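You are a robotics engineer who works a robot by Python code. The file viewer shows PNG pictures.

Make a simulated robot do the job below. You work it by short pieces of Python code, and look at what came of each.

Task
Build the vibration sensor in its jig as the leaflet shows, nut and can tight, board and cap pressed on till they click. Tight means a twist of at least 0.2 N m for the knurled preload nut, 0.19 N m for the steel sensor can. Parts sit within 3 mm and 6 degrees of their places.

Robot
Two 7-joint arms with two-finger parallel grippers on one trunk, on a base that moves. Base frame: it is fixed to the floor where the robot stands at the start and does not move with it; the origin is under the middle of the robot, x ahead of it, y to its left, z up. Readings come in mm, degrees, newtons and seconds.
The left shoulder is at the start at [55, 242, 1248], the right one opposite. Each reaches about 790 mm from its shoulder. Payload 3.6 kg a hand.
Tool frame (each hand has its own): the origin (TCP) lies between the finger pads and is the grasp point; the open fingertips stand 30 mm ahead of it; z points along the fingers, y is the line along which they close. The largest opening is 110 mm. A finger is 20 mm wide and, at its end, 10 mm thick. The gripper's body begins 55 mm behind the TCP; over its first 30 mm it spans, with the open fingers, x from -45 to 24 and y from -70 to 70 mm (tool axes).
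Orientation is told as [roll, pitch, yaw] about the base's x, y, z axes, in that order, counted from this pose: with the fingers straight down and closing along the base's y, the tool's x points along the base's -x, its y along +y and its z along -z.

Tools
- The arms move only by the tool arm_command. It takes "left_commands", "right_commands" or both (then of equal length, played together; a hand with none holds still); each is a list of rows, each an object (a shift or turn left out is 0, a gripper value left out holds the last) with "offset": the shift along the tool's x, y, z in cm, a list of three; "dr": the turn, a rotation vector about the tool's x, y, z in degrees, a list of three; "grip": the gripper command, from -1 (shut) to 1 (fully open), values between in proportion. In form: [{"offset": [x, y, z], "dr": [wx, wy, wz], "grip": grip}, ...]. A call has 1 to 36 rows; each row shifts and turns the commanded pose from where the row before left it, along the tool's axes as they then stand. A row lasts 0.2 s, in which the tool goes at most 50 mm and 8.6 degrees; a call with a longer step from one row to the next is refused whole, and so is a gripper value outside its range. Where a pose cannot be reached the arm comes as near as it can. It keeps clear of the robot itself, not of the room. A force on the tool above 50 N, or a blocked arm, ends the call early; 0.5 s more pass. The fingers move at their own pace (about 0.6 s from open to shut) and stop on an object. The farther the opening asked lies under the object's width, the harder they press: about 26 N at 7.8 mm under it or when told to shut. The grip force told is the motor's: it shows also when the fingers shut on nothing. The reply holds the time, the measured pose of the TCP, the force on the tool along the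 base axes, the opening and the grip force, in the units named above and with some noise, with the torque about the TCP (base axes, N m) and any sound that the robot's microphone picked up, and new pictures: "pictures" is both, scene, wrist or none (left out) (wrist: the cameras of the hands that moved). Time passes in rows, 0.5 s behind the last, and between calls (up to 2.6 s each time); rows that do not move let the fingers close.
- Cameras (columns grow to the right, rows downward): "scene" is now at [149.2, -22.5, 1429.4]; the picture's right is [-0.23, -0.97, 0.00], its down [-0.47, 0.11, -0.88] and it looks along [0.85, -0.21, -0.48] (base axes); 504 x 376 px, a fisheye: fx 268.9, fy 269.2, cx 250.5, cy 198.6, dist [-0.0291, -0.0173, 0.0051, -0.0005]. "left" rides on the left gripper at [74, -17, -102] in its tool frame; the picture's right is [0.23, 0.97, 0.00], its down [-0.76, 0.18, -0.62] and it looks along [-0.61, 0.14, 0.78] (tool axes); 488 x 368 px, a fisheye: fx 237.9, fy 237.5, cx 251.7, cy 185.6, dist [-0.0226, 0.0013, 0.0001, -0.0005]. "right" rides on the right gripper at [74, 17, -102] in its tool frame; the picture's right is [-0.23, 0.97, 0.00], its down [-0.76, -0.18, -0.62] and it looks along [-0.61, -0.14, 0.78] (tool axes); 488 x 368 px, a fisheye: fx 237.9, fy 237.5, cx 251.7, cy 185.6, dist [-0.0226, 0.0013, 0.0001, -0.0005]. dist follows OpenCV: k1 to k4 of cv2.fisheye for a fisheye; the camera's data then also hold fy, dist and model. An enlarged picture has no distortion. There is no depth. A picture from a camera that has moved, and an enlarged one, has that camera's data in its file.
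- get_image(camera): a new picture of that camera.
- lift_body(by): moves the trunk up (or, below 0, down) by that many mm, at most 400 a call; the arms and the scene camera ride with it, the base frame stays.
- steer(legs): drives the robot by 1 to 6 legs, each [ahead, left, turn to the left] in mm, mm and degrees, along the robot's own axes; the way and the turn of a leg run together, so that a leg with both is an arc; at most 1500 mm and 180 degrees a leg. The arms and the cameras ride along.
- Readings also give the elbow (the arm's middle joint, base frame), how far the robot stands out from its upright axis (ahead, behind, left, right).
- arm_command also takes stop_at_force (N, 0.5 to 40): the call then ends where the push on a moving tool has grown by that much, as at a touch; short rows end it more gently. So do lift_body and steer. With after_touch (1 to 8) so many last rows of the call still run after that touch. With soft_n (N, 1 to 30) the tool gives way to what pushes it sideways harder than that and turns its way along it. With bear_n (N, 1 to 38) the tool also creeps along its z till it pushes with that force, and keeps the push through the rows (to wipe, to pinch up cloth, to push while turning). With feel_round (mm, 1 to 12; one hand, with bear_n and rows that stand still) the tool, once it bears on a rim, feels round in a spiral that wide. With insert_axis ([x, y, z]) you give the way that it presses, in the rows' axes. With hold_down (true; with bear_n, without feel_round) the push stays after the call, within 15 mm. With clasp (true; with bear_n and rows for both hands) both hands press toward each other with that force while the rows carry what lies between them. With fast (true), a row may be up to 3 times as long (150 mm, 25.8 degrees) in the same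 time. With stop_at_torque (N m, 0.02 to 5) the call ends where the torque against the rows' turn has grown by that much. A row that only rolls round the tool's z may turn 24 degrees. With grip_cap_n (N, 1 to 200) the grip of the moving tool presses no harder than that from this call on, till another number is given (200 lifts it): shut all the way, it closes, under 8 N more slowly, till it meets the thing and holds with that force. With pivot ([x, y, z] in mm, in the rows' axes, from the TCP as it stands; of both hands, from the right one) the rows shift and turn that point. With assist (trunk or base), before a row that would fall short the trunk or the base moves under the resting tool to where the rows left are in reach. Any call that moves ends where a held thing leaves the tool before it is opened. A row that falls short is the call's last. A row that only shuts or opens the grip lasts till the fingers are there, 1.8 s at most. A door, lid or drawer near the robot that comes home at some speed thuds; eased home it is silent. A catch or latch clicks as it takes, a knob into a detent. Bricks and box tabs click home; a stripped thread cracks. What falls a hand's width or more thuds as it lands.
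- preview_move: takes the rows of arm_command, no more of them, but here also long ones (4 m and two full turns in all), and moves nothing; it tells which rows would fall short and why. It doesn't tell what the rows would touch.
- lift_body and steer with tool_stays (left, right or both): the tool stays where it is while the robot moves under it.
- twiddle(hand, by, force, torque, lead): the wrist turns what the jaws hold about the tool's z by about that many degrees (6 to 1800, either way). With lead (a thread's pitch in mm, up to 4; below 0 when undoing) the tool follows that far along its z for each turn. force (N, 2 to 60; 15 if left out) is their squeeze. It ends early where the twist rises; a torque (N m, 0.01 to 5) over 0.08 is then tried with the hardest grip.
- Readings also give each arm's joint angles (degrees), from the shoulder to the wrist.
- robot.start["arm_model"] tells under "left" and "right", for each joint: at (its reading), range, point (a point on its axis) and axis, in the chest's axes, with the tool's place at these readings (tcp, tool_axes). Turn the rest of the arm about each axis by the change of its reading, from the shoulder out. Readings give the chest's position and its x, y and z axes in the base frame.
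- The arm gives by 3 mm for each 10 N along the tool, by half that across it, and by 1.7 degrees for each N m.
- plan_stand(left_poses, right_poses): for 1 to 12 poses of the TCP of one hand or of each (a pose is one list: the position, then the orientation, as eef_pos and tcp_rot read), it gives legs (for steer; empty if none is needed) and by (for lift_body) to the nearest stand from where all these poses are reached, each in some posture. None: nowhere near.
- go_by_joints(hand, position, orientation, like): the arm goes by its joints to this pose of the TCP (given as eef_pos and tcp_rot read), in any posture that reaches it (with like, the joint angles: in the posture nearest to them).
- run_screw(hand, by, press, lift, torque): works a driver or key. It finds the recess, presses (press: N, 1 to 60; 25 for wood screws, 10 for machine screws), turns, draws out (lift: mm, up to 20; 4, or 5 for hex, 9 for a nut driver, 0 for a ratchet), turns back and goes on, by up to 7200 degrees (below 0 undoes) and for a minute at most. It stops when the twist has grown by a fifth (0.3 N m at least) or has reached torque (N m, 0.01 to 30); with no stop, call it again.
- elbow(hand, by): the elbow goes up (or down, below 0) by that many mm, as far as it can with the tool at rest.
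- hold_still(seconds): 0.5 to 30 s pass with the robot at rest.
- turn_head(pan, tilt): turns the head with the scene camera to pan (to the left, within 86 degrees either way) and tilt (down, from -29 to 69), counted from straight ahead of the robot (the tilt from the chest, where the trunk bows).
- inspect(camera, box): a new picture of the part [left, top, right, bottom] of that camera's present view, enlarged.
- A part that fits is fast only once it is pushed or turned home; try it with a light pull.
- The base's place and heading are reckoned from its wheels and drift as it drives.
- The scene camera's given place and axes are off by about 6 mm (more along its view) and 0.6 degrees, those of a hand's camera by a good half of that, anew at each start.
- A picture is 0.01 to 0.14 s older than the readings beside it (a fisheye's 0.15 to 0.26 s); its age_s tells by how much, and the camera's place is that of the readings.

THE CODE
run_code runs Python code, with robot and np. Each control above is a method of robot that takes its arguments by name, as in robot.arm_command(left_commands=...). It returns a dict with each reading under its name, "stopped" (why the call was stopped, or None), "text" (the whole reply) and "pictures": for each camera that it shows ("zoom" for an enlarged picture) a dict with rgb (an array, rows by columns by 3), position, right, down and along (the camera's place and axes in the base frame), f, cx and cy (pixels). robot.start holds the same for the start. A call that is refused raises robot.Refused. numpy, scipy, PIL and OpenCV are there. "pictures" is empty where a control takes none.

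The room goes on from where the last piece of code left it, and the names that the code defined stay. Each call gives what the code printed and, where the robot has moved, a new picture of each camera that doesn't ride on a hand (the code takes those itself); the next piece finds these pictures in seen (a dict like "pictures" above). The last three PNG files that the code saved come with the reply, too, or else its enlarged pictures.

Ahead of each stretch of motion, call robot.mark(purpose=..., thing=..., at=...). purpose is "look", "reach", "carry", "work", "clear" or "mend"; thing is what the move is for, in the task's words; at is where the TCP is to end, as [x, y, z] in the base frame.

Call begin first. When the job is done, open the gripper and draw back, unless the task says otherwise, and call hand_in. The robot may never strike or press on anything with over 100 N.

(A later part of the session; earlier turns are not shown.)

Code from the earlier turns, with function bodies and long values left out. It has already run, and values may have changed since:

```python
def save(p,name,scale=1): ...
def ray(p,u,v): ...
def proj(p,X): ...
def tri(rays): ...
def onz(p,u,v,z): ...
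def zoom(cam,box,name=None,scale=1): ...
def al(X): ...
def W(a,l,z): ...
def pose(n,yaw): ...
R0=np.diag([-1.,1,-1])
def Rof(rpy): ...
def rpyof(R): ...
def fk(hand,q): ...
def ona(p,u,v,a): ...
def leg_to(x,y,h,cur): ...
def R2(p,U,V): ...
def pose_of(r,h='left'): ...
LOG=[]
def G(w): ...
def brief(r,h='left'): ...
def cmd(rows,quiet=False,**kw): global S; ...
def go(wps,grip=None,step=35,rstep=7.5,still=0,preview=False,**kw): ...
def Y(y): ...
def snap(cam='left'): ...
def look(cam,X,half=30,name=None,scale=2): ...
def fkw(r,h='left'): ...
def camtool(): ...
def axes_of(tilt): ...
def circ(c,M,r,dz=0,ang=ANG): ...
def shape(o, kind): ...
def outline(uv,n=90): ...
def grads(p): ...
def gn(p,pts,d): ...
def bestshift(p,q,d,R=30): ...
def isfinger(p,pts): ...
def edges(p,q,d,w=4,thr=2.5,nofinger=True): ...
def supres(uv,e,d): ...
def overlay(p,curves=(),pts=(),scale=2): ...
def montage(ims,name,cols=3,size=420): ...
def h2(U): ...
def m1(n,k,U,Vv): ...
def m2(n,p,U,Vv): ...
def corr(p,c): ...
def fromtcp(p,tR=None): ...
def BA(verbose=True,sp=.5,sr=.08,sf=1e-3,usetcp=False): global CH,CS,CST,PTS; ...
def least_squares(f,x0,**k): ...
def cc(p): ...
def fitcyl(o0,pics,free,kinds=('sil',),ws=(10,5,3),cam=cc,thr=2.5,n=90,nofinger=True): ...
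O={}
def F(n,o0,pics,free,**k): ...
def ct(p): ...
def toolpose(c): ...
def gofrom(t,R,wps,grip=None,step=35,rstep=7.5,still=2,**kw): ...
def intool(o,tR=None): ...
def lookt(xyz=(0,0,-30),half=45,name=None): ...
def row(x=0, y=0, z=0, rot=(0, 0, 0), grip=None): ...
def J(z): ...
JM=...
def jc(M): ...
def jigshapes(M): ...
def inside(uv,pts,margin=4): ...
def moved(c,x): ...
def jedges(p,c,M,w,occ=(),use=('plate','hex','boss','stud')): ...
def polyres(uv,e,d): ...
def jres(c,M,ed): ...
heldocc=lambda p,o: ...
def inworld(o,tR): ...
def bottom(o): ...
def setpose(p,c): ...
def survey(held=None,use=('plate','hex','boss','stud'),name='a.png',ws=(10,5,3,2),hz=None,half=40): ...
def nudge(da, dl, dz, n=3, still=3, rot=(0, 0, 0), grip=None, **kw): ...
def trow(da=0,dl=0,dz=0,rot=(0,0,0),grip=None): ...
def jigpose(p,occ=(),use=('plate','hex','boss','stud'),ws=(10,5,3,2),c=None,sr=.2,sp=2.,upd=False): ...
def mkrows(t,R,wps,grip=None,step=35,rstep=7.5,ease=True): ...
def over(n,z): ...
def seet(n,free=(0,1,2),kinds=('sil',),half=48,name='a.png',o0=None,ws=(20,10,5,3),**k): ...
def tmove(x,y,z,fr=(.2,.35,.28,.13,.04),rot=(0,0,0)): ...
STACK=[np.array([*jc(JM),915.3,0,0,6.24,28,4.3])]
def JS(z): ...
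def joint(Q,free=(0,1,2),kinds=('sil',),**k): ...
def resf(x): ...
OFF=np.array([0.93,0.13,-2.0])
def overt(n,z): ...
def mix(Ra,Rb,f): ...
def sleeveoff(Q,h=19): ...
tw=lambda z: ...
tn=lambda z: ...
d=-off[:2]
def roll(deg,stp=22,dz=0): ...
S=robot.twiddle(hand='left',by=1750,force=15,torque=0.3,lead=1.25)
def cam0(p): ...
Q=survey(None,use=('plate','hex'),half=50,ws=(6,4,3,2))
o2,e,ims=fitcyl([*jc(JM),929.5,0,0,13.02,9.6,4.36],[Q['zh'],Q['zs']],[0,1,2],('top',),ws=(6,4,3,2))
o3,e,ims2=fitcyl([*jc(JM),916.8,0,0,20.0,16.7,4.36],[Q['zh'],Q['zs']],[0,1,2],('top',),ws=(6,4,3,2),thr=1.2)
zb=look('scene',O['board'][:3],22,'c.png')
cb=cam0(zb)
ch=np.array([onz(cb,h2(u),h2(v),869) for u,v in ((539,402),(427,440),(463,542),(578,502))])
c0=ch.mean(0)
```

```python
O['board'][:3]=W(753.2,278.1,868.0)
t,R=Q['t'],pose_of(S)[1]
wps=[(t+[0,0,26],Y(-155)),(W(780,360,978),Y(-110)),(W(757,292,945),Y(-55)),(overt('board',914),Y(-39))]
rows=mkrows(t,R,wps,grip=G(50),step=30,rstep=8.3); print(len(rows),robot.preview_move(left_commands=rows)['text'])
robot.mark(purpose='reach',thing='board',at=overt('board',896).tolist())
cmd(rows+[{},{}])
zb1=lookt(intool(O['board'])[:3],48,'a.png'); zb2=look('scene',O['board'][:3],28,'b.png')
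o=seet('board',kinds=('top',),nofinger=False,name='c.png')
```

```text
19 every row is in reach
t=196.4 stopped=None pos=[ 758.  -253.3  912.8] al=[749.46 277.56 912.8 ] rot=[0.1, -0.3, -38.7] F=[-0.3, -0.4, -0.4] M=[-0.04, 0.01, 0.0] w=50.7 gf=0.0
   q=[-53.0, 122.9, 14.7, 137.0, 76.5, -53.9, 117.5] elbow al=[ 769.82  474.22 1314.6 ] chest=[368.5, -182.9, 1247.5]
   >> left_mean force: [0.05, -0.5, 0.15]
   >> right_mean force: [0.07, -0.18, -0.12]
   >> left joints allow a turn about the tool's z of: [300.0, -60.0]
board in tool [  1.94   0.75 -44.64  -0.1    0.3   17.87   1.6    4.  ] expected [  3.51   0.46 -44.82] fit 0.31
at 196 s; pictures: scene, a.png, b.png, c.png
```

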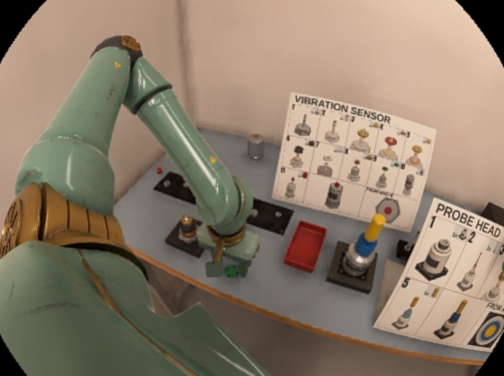

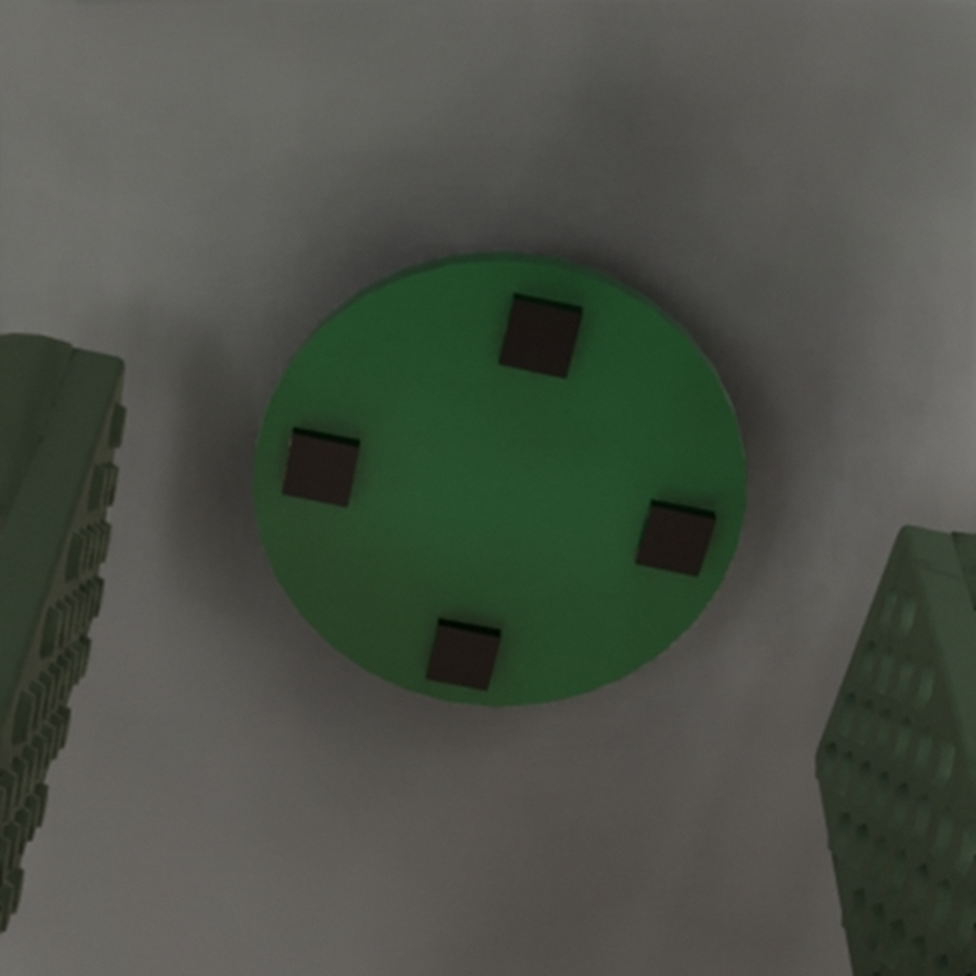

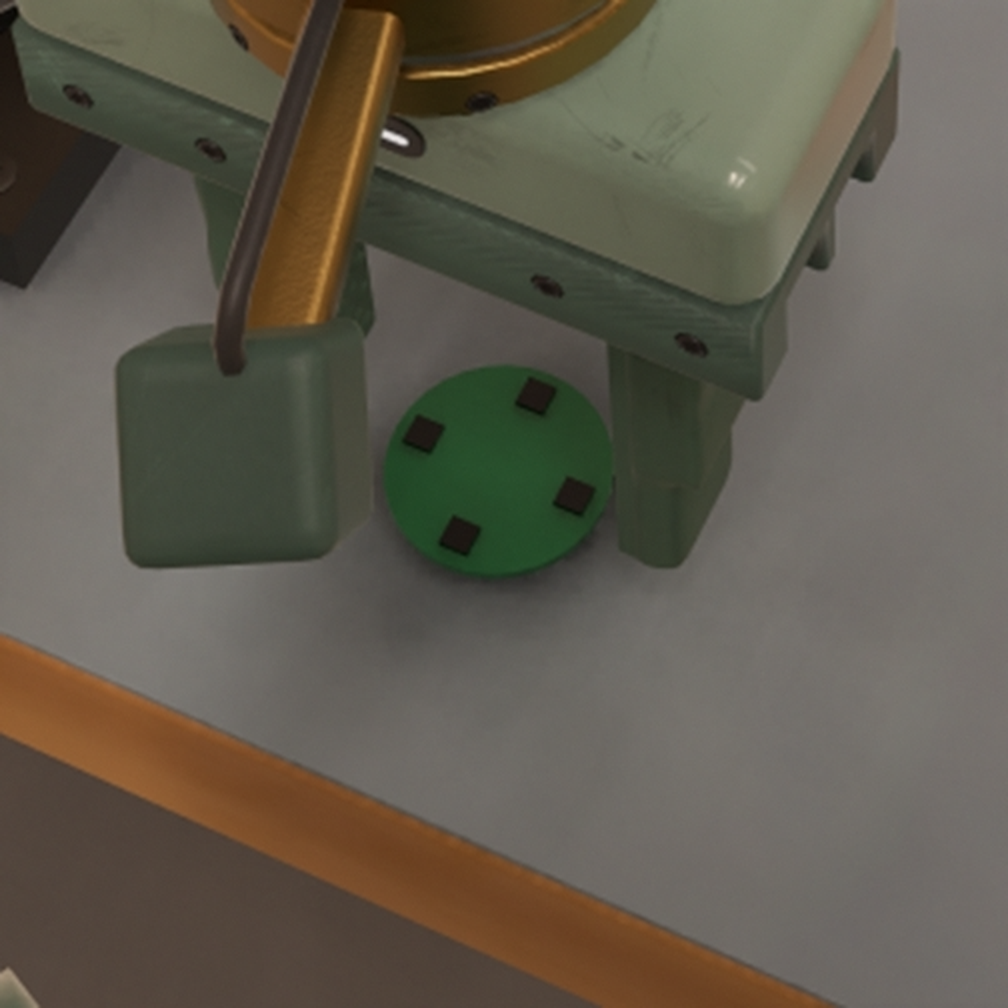

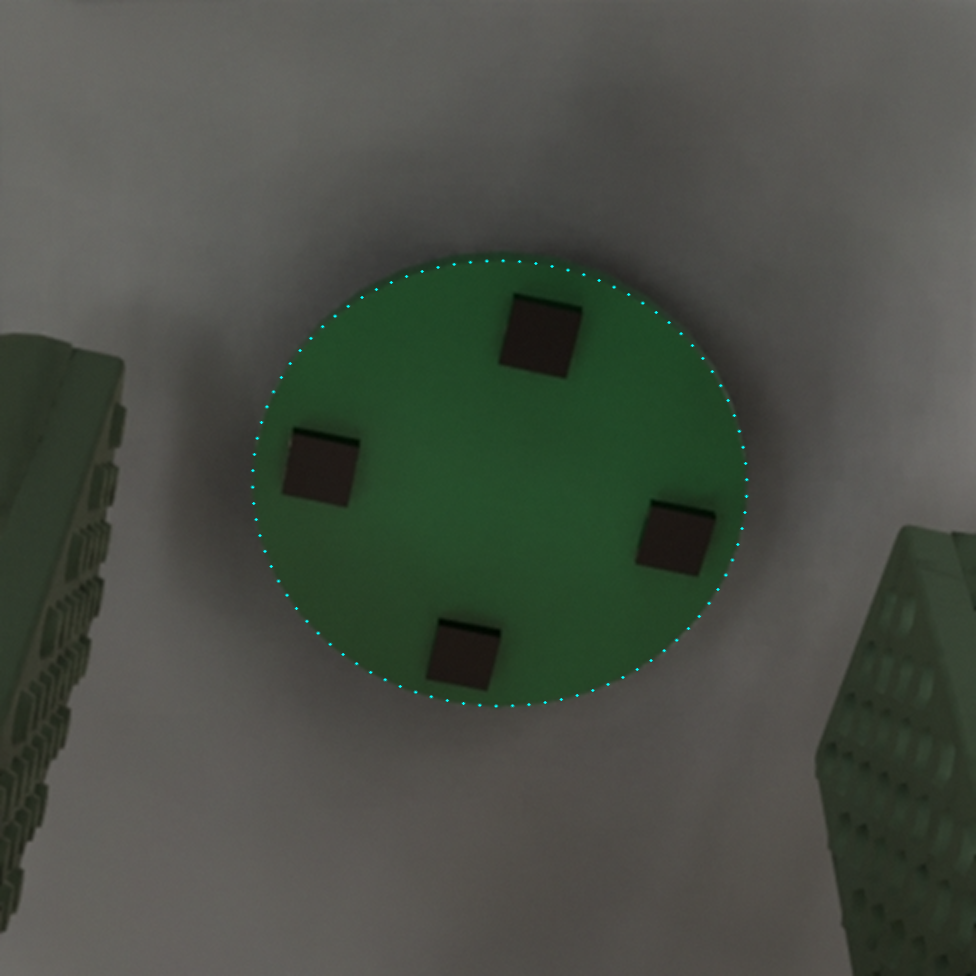

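```python
O['board'][5:7]=[17.95,1.6]
o=seet('board',nofinger=False,name='c.png',o0=[*o[:5],17.95,1.6,4])
cmd(tmove(o[0]-0.93-0.5,o[1]-0.13,o[2]+27.2,fr=(.17,.3,.28,.15,.07,.03),rot=(-0.1,0.3,0))+[{},{}],stop_at_force=3)
o=seet('board',o0=[0.9,0,-27.2,0,0,*O['board'][5:]],nofinger=False)
```

```text
board in tool [  2.44   0.88 -45.52  -0.1    0.3   17.95   1.6    4.  ] expected [np.float64(1.9402405493215753), np.float64(0.7474267626604261), np.float64(-44.635223470749175)] fit 0.24
t=198.2 stopped=None pos=[ 761.  -254.4  894.9] al=[752.48 278.58 894.9 ] rot=[-0.1, 0.2, -38.8] F=[-0.1, 1.2, -0.3] M=[0.0, -0.02, 0.01] w=50.7 gf=0.0
   q=[-58.0, 123.6, 16.4, 134.3, 73.7, -51.8, 117.7] elbow al=[ 773.35  468.71 1298.1 ] chest=[368.5, -183.1, 1247.5]
   >> left_mean force: [-0.02, -0.01, 0.31]
   >> right_mean force: [0.27, -0.42, 0.06]
   >> left joints allow a turn about the tool's z of: [310.0, -50.0]
board in tool [  0.8    0.5  -26.42   0.     0.    17.95   1.6    4.  ] expected [0.9, 0, -27.2] fit 0.25
at 198 s; pictures: scene, c.png, a.png
```

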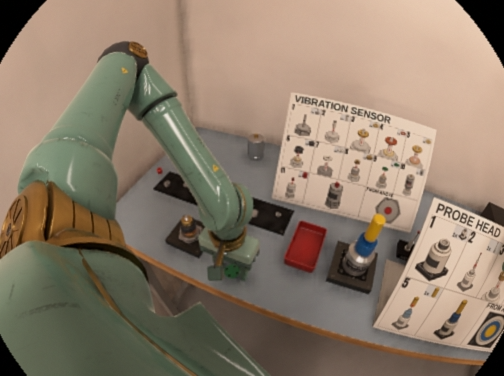

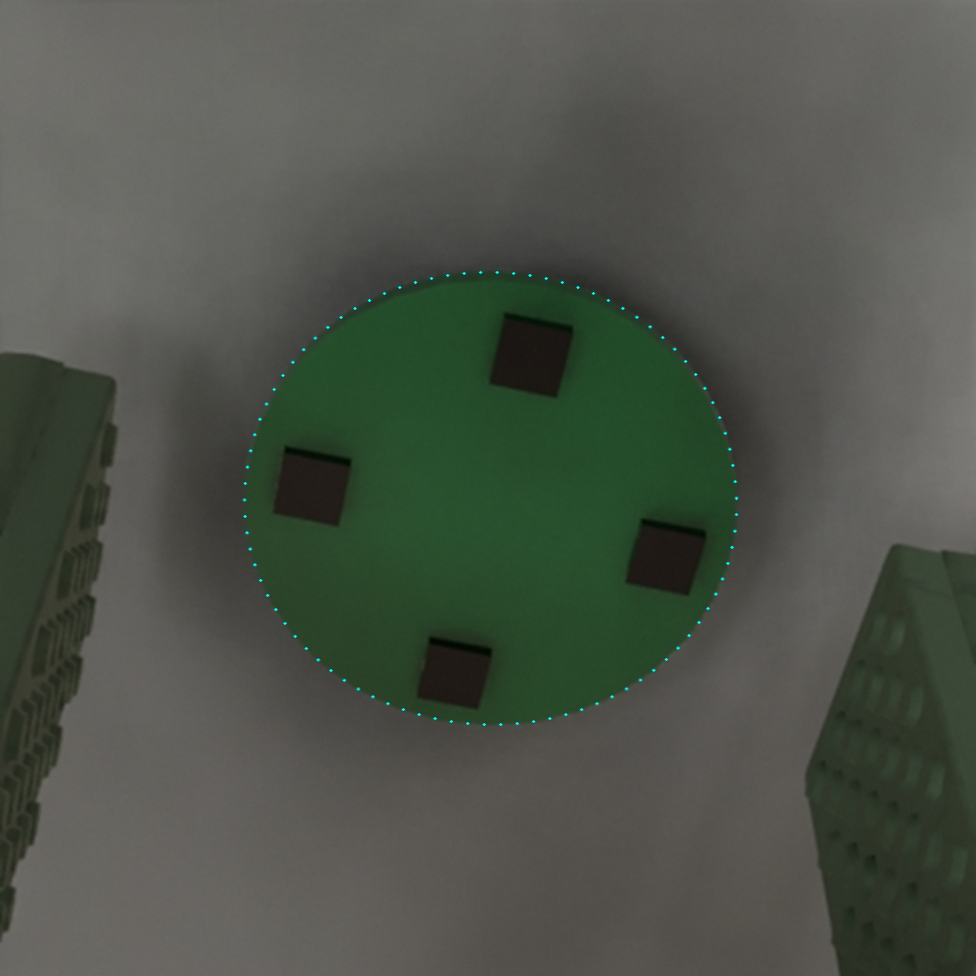

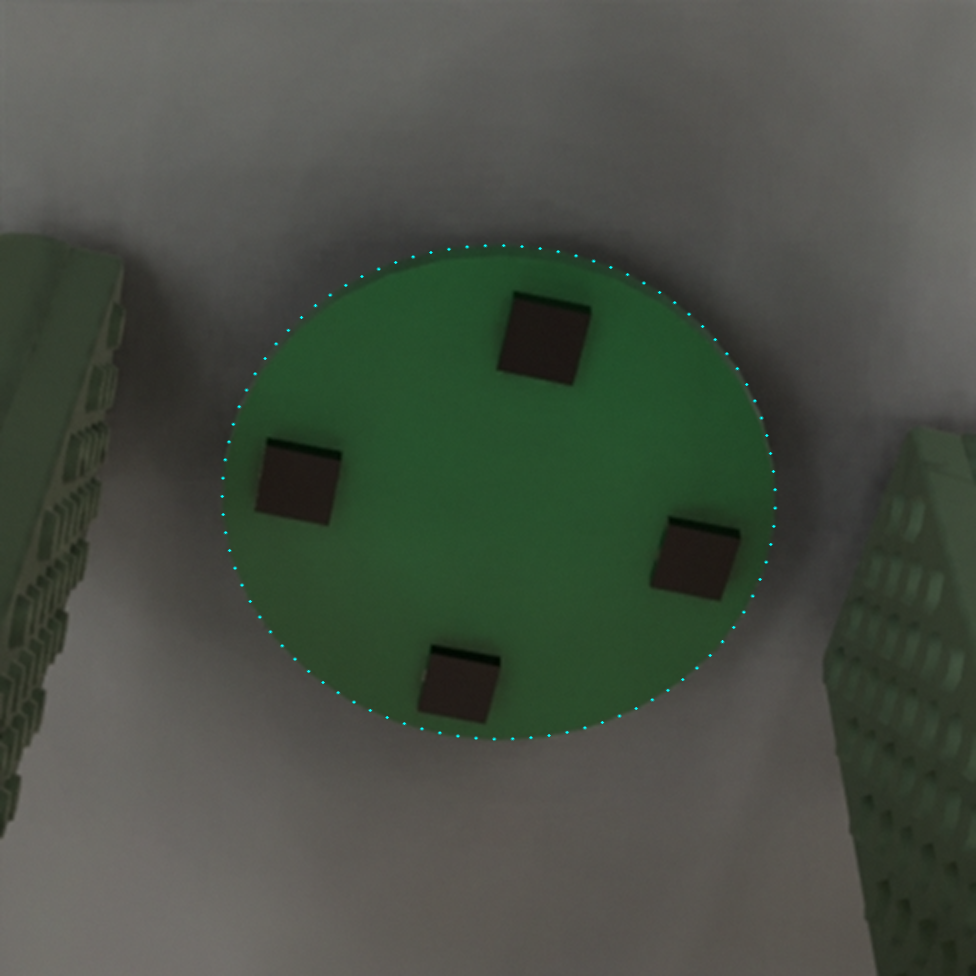

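```python
cmd([row(0,0.3,0,grip=-1),{'grip':-1},{},{}],grip_cap_n=22)
o=seet('board',o0=[o[0],0.13,*o[2:]],ws=(8,5,3,2),name='b.png',nofinger=False); o5=seet('board',free=(0,1,2,3,4),o0=o,ws=(4,3,2),name='b.png',nofinger=False)
zgb=lookt((0,0,-28),48)
if np.hypot(*o5[3:5])<3 and 33<S['left_grip_width']<37:
    HELD=o.copy(); t,R=pose_of(S); tv=(O['board'][:3]-R@R0@HELD[:3]+t)/2
    robot.mark(purpose='carry',thing='board',at=J(968).tolist())
    gofrom(tv,R,[(tv+[0,0,24],R),(W(763,310,965),Y(-39.3)),(W(783,372,988),Y(-40)),(JS(985)-W(*o[:2],0),Y(-40))],step=28,still=3)
    o=seet('board',o0=HELD,ws=(6,3,2),name='c.png',nofinger=False)
    Q=survey(HELD,use=('plate','hex','boss'),half=48,ws=(8,5,3,2)); joint(Q,nofinger=False); joint(Q,(0,1,2,3,4),nofinger=False); joint(Q,(0,1,2,5),nofinger=False)
```

```text
t=199.8 stopped=None pos=[ 761.1 -254.3  892.3] al=[752.5  278.72 892.3 ] rot=[-0.1, 0.3, -38.8] F=[0.6, 1.0, -1.3] M=[-0.02, -0.02, 0.0] w=34.9 gf=20.5
   q=[-58.0, 123.5, 16.2, 134.2, 73.8, -51.7, 117.4] elbow al=[ 773.35  468.71 1298.1 ] chest=[368.5, -183.2, 1247.5]
   >> left_mean force: [-0.09, 0.18, 0.25]
   >> right_mean force: [0.15, -0.27, 0.14]
   >> left joints allow a turn about the tool's z of: [310.0, -50.0]
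board in tool [  1.24   0.33 -26.06   0.     0.    17.95   1.6    4.  ] expected [np.float64(0.8004688862388385), 0.13, np.float64(-26.423165325400355)] fit 0.61
board in tool [  1.04   0.09 -25.9    2.55  -0.67  17.95   1.6    4.  ] expected [  1.24   0.33 -26.06] fit 0.25
t=202.7 stopped=None pos=[ 883.5 -173.8  988.5] al=[797.45 418.16 988.5 ] rot=[0.0, -0.2, -39.9] F=[0.3, 0.1, -1.0] M=[-0.02, 0.01, -0.02] w=34.9 gf=21.2
   q=[5.1, 119.9, -37.4, 128.6, 107.8, -50.2, 61.7] elbow al=[ 646.91  552.08 1388.2 ] chest=[368.6, -182.8, 1247.2]
   >> left_mean force: [0.11, 0.29, 0.16]
   >> right_mean force: [0.07, 0.22, 0.09]
   >> left joints allow a turn about the tool's z of: [240.0, -160.0]
board in tool [  0.89  -0.01 -25.7    0.     0.    17.95   1.6    4.  ] expected [  1.24   0.33 -26.06] fit 0.67
   left base in pocket [-0.35 -0.08] -1.37 cam corr [ 1.16 -0.25 -0.14] [0.01 0.04 0.14]
tool by hand camera [798.65 417.94 988.36] [ -0.02  -0.17 -39.76] minus reading [ 1.2  -0.22 -0.14] fit 0.23
   scene base in pocket [-0.21 -0.15] -1.24 cam corr [-1.28 -0.43  0.86] [0.07 0.07 0.01]
held bottom minus stud tip [ 1.23  0.72 21.02] tilt [-0.12 -0.12]
two cameras: bottom minus stud tip [ 1.31  0.71 20.84] tilt [-0.12 -0.12] 0.72 in tool [  1.33   0.32 -26.23   0.     0.  ]
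two cameras: bottom minus stud tip [ 1.09  0.6  21.19] tilt [ 1.24 -2.24] 0.29 in tool [  1.08   0.15 -25.89   2.4   -0.76]
two cameras: bottom minus stud tip [ 1.82  0.87 20.14] tilt [-0.12 -0.12] 0.67 in tool [  1.84   0.49 -26.93   0.     0.  ]
at 203 s; pictures: scene, b.png, c.png, a.png
```

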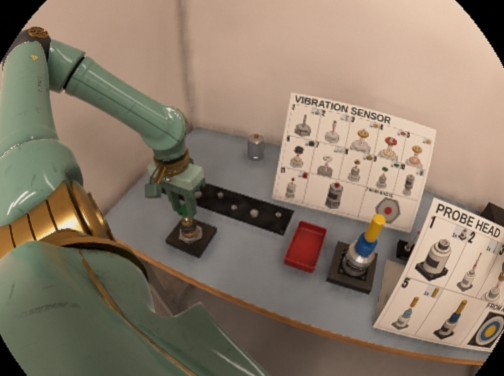

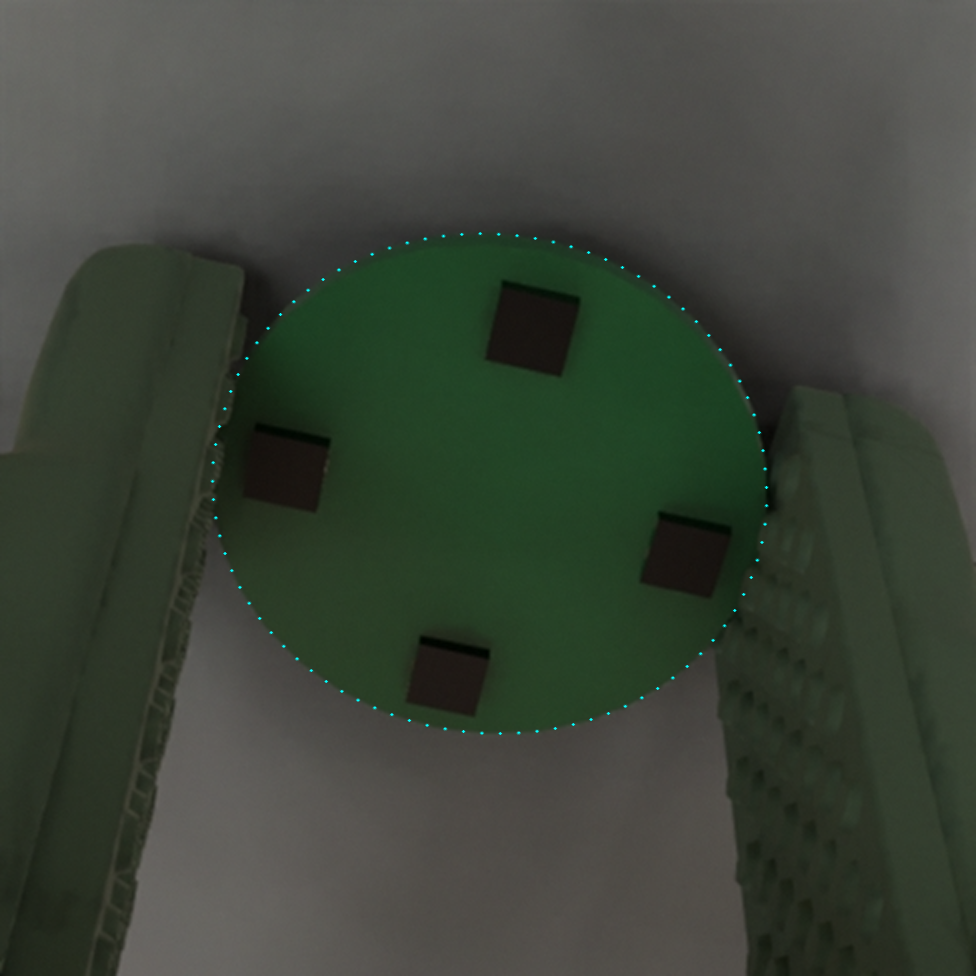

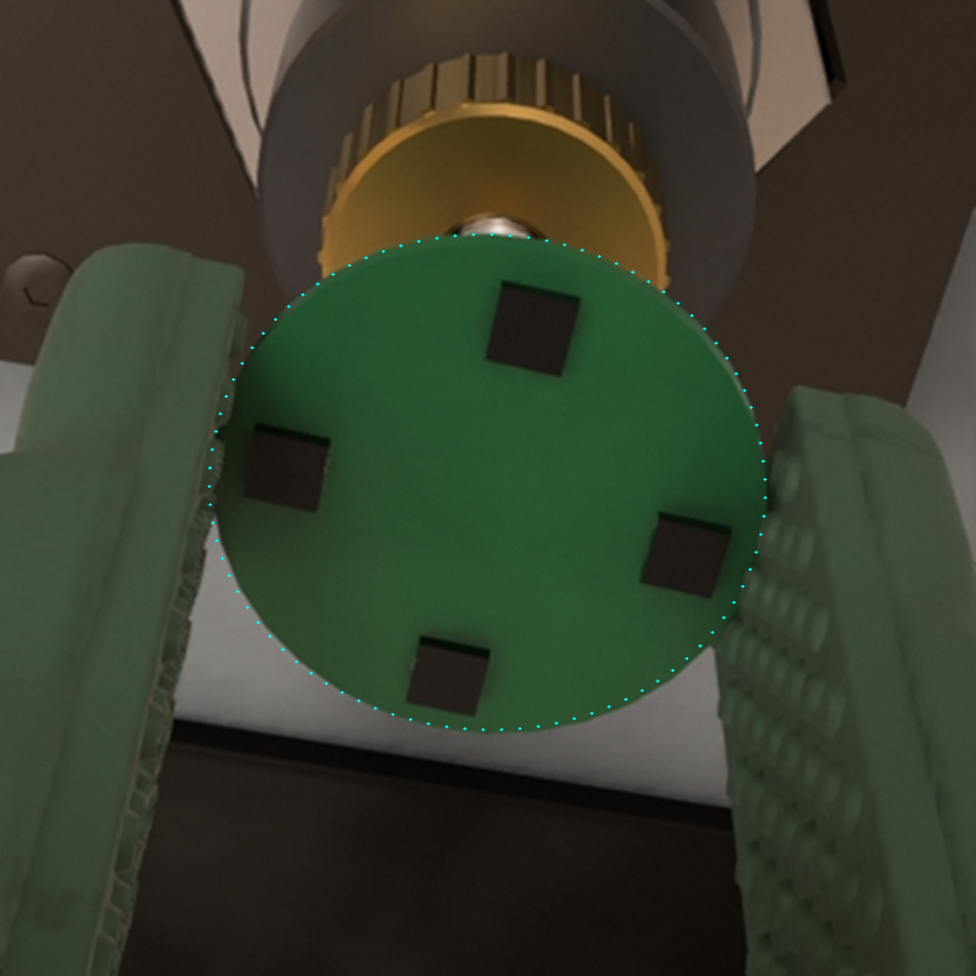

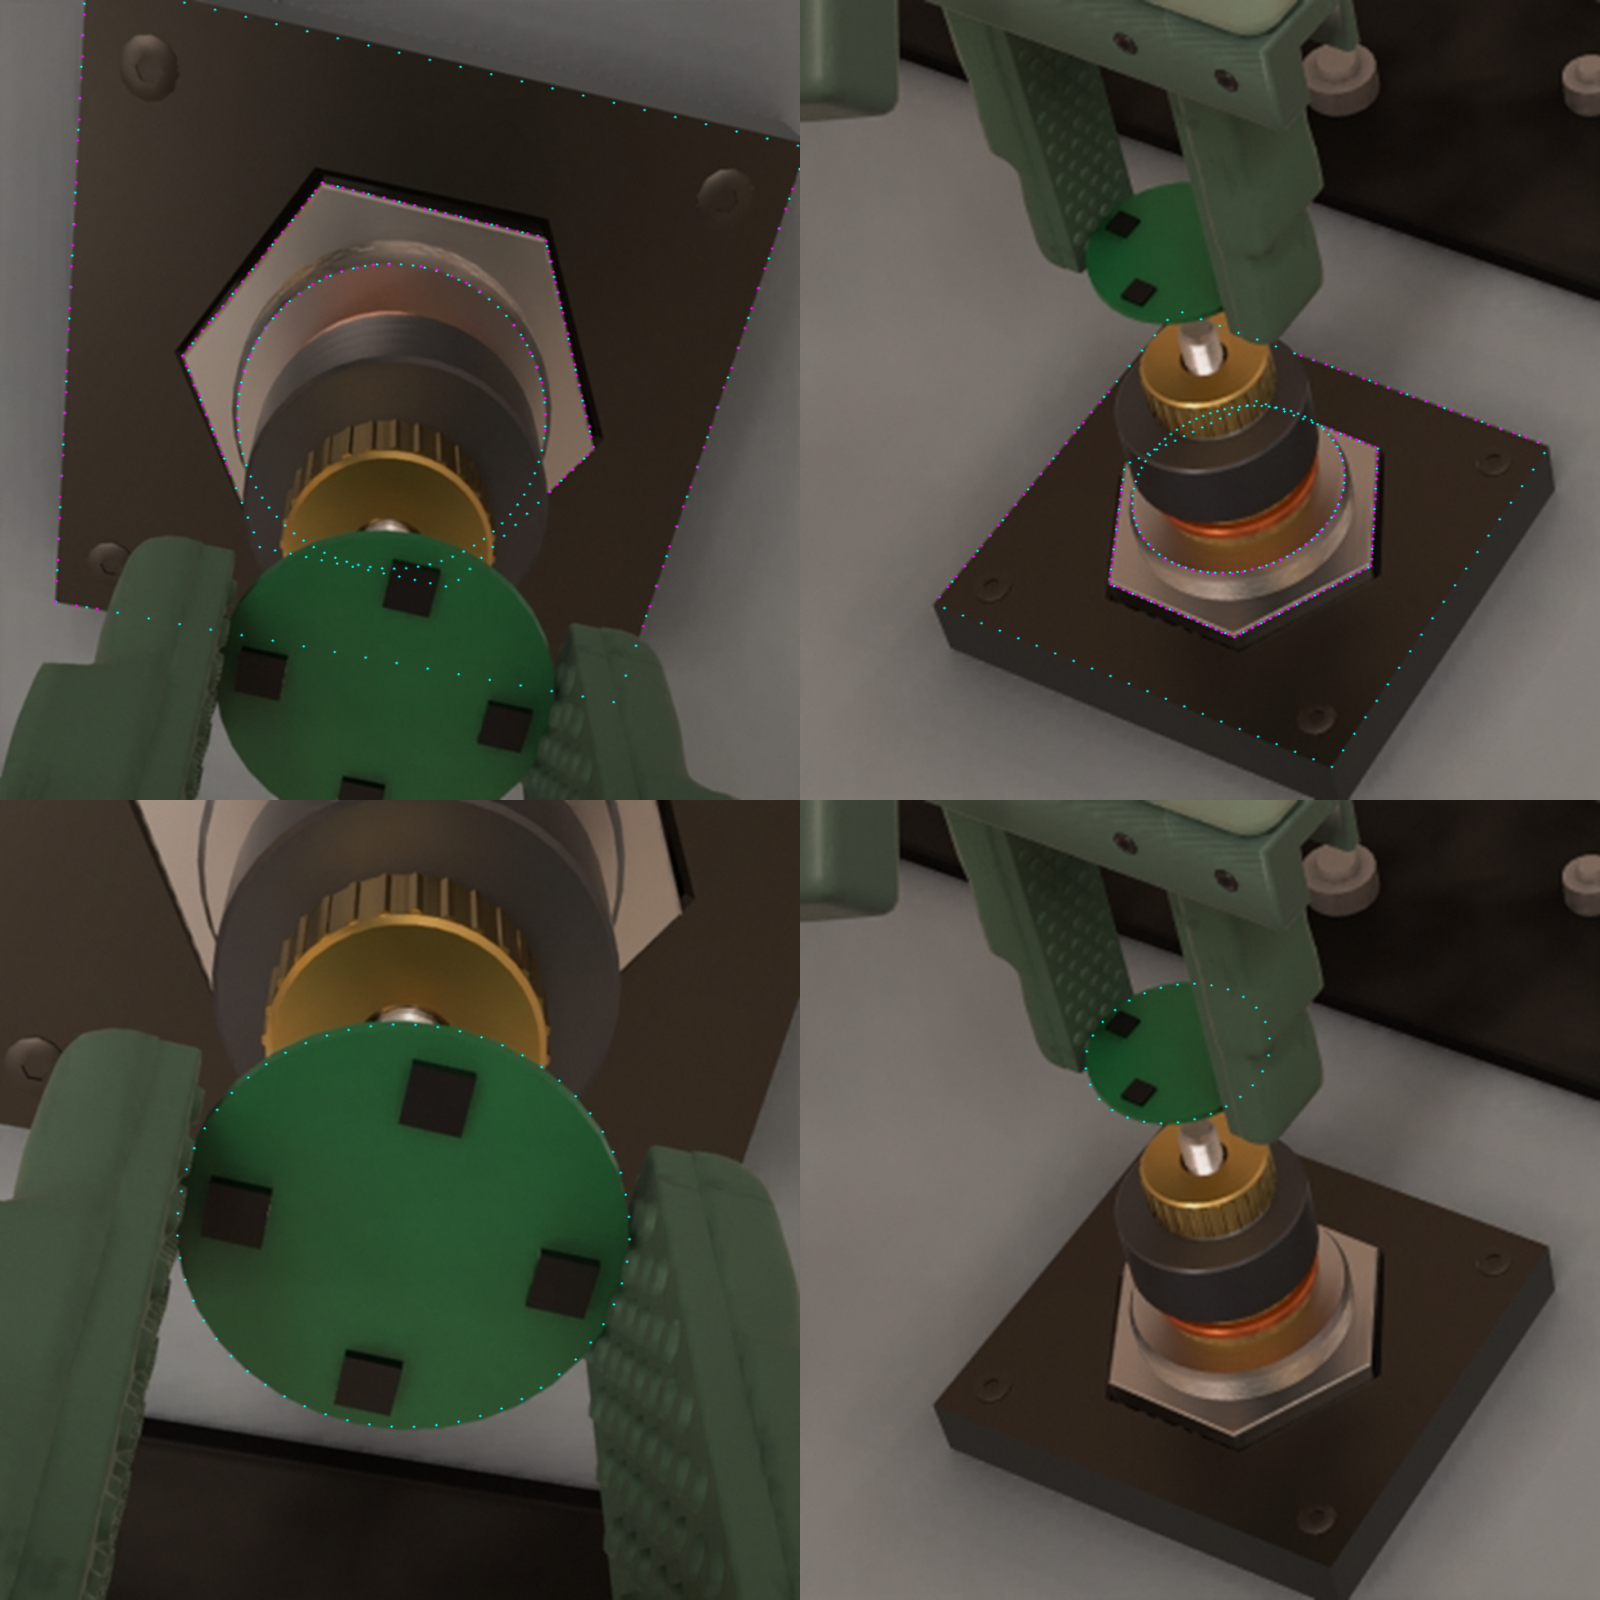

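```python
HELD=np.array([1.07,0.13,-25.9,2.45,-0.72,17.95,1.6,4]); 
def sock(ow,h=8): return ow[:3]-axes_of(ow[3:5])[:,2]*h
def aim(Q,held,h,target,yaw):
    Ru=Y(yaw)@R0@axes_of(held[3:5]).T
    return target-Ru@sock(held,h),Ru@R0
tt,Rt=aim(Q,HELD,8,JS(JM['sz']+3.5),-39.8)
rows=mkrows(Q['t'],Q['R'],[(tt,Rt)],step=3.5,rstep=1.0); print(len(rows))
cmd(rows+[{},{},{}])
Q=survey(HELD,use=('plate','hex','boss'),half=48,ws=(8,5,3,2)); off=al(sock(Q['ow'])-JS(JM['sz'])); print('socket',off)
```

```text
7
t=204.8 stopped=None pos=[ 882.9 -174.1  976.1] al=[797.17 417.55 976.1 ] rot=[-2.6, 0.8, -39.9] F=[0.2, -0.2, 0.3] M=[-0.04, -0.02, -0.02] w=34.9 gf=20.4
   q=[5.5, 117.6, -39.3, 127.0, 109.0, -48.8, 57.9] elbow al=[ 647.29  556.88 1375.2 ] chest=[368.6, -182.7, 1247.2]
   >> left_mean force: [-0.09, 0.45, -0.03]
   >> right_mean force: [0.06, 0.04, -0.02]
   >> left joints allow a turn about the tool's z of: [230.0, -170.0]
   left base in pocket [-0.27 -0.04] -1.27 cam corr [-0.32 -0.02 -0.03] [0.02 0.04 0.13]
tool by hand camera [796.94 417.63 976.09] [ -2.61   0.85 -39.77] minus reading [-0.23  0.09 -0.01] fit 0.23
   scene base in pocket [-0.22 -0.1 ] -1.22 cam corr [-1.18 -0.31  0.66] [0.07 0.06 0.03]
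held bottom minus stud tip [-1.22 -0.99  8.91] tilt [-0.04  0.2 ]
socket [-1.24 -1.01  2.51]
at 205 s; pictures: scene, a.png
```

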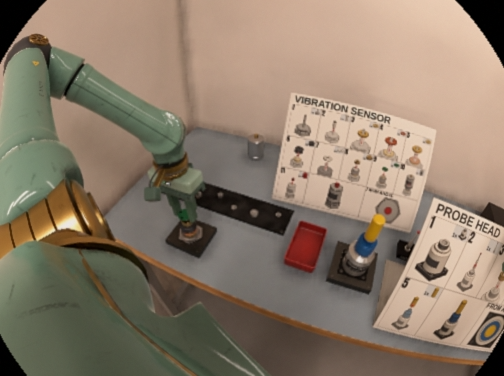

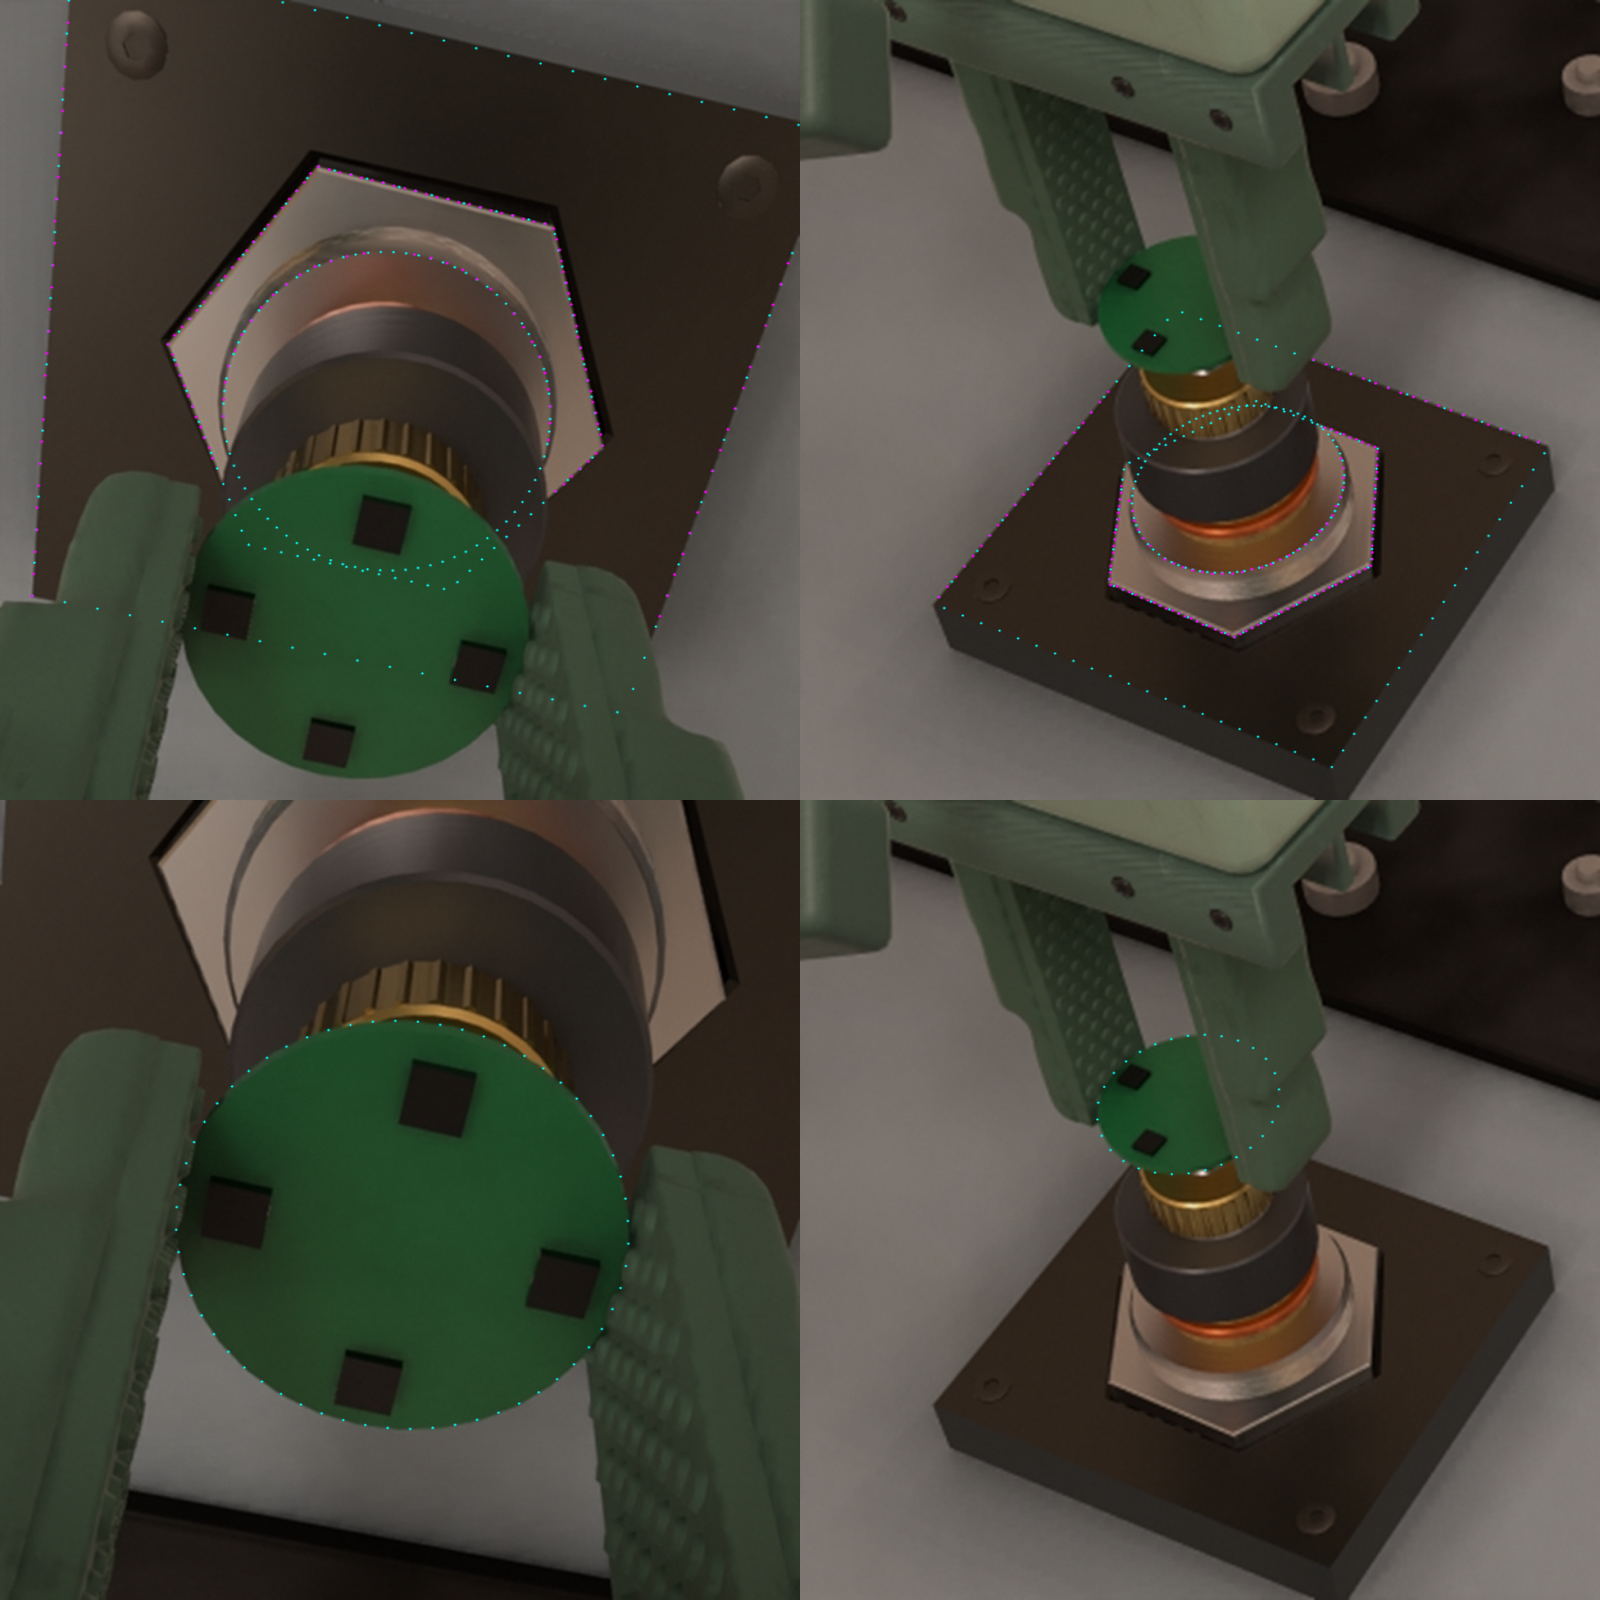

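```python
def sv():
    global Q,off,d
    Q=survey(HELD,use=('plate','hex','boss'),half=48,ws=(8,5,3,2)); off=al(sock(Q['ow'])-JS(JM['sz'])); d=-off[:2]; print('socket',off)
cmd([trow(0.65,0.5,-0.5),trow(0.35,0.3,-0.5),{},{}]); sv()
if np.linalg.norm(d)<0.6:
    cmd([trow(d[0]*.7,d[1]*.7,-0.4)]+[trow(0,0,-0.8)]*13+[{},{}],stop_at_force=3); sv(); joint(Q,(0,1,2,3,4),nofinger=False)
```

```text
t=205.7 stopped=None pos=[ 884.2 -174.4  975.7] al=[798.37 418.13 975.7 ] rot=[-2.6, 0.9, -39.9] F=[0.9, 0.2, -0.4] M=[0.01, 0.02, 0.03] w=34.9 gf=20.7
   q=[5.4, 117.4, -39.1, 126.6, 109.2, -49.0, 57.8] elbow al=[ 646.07  559.36 1372.9 ] chest=[368.5, -182.8, 1247.2]
   >> left_mean force: [0.21, -0.26, 0.24]
   >> right_mean force: [-0.07, 0.02, 0.06]
   >> left joints allow a turn about the tool's z of: [230.0, -170.0]
   left base in pocket [-0.47 -0.06] -1.33 cam corr [-0.12 -0.02 -0.38] [ 0.03 -0.01  0.1 ]
tool by hand camera [798.3  418.17 975.34] [ -2.57   0.92 -39.8 ] minus reading [-0.07  0.04 -0.36] fit 0.22
   scene base in pocket [-0.23 -0.14] -1.23 cam corr [-1.2  -0.35  0.82] [0.06 0.07 0.02]
held bottom minus stud tip [ 0.3  -0.41  8.16] tilt [0.03 0.23]
socket [ 0.28 -0.43  1.76]
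t=207.0 stopped=stopped in row 4 (left hand): the force on the tool changed by as much as was asked; the commanded pose now lies on the row's line, as far along as the tool got pos=[ 886.5 -174.   974.9] al=[799.91 419.88 974.9 ] rot=[-2.6, 0.9, -39.9] F=[-0.1, 0.0, -1.1] M=[-0.02, 0.01, 0.0] w=34.9 gf=20.4
   q=[5.3, 117.2, -39.1, 126.5, 108.9, -48.9, 57.9] elbow al=[ 648.77  557.43 1373.3 ] chest=[368.4, -182.8, 1247.2]
   >> left joints allow a turn about the tool's z of: [230.0, -170.0]
   >> stopped in row 4 (left hand): the force on the tool changed by as much as was asked; the commanded pose now lies on the row's line, as far along as the tool got
   left base in pocket [-0.48 -0.73] 0.17 cam corr [ 0.53 -1.73 -1.16] [0.1  0.05 0.13]
tool by hand camera [800.6  418.2  973.76] [ -2.56   1.01 -39.77] minus reading [ 0.69 -1.68 -1.14] fit 0.27
   scene base in pocket [-0.21 -0.17] -1.27 cam corr [-1.16 -0.29  0.83] [0.07 0.1  0.01]
held bottom minus stud tip [2.57 0.29 6.58] tilt [0.1  0.29]
socket [2.54 0.28 0.18]
two cameras: bottom minus stud tip [2.45 0.29 6.82] tilt [0.31 0.17] 0.25 in tool [  0.95   0.11 -25.66   2.68  -0.68]
at 207 s; pictures: scene, a.png
```

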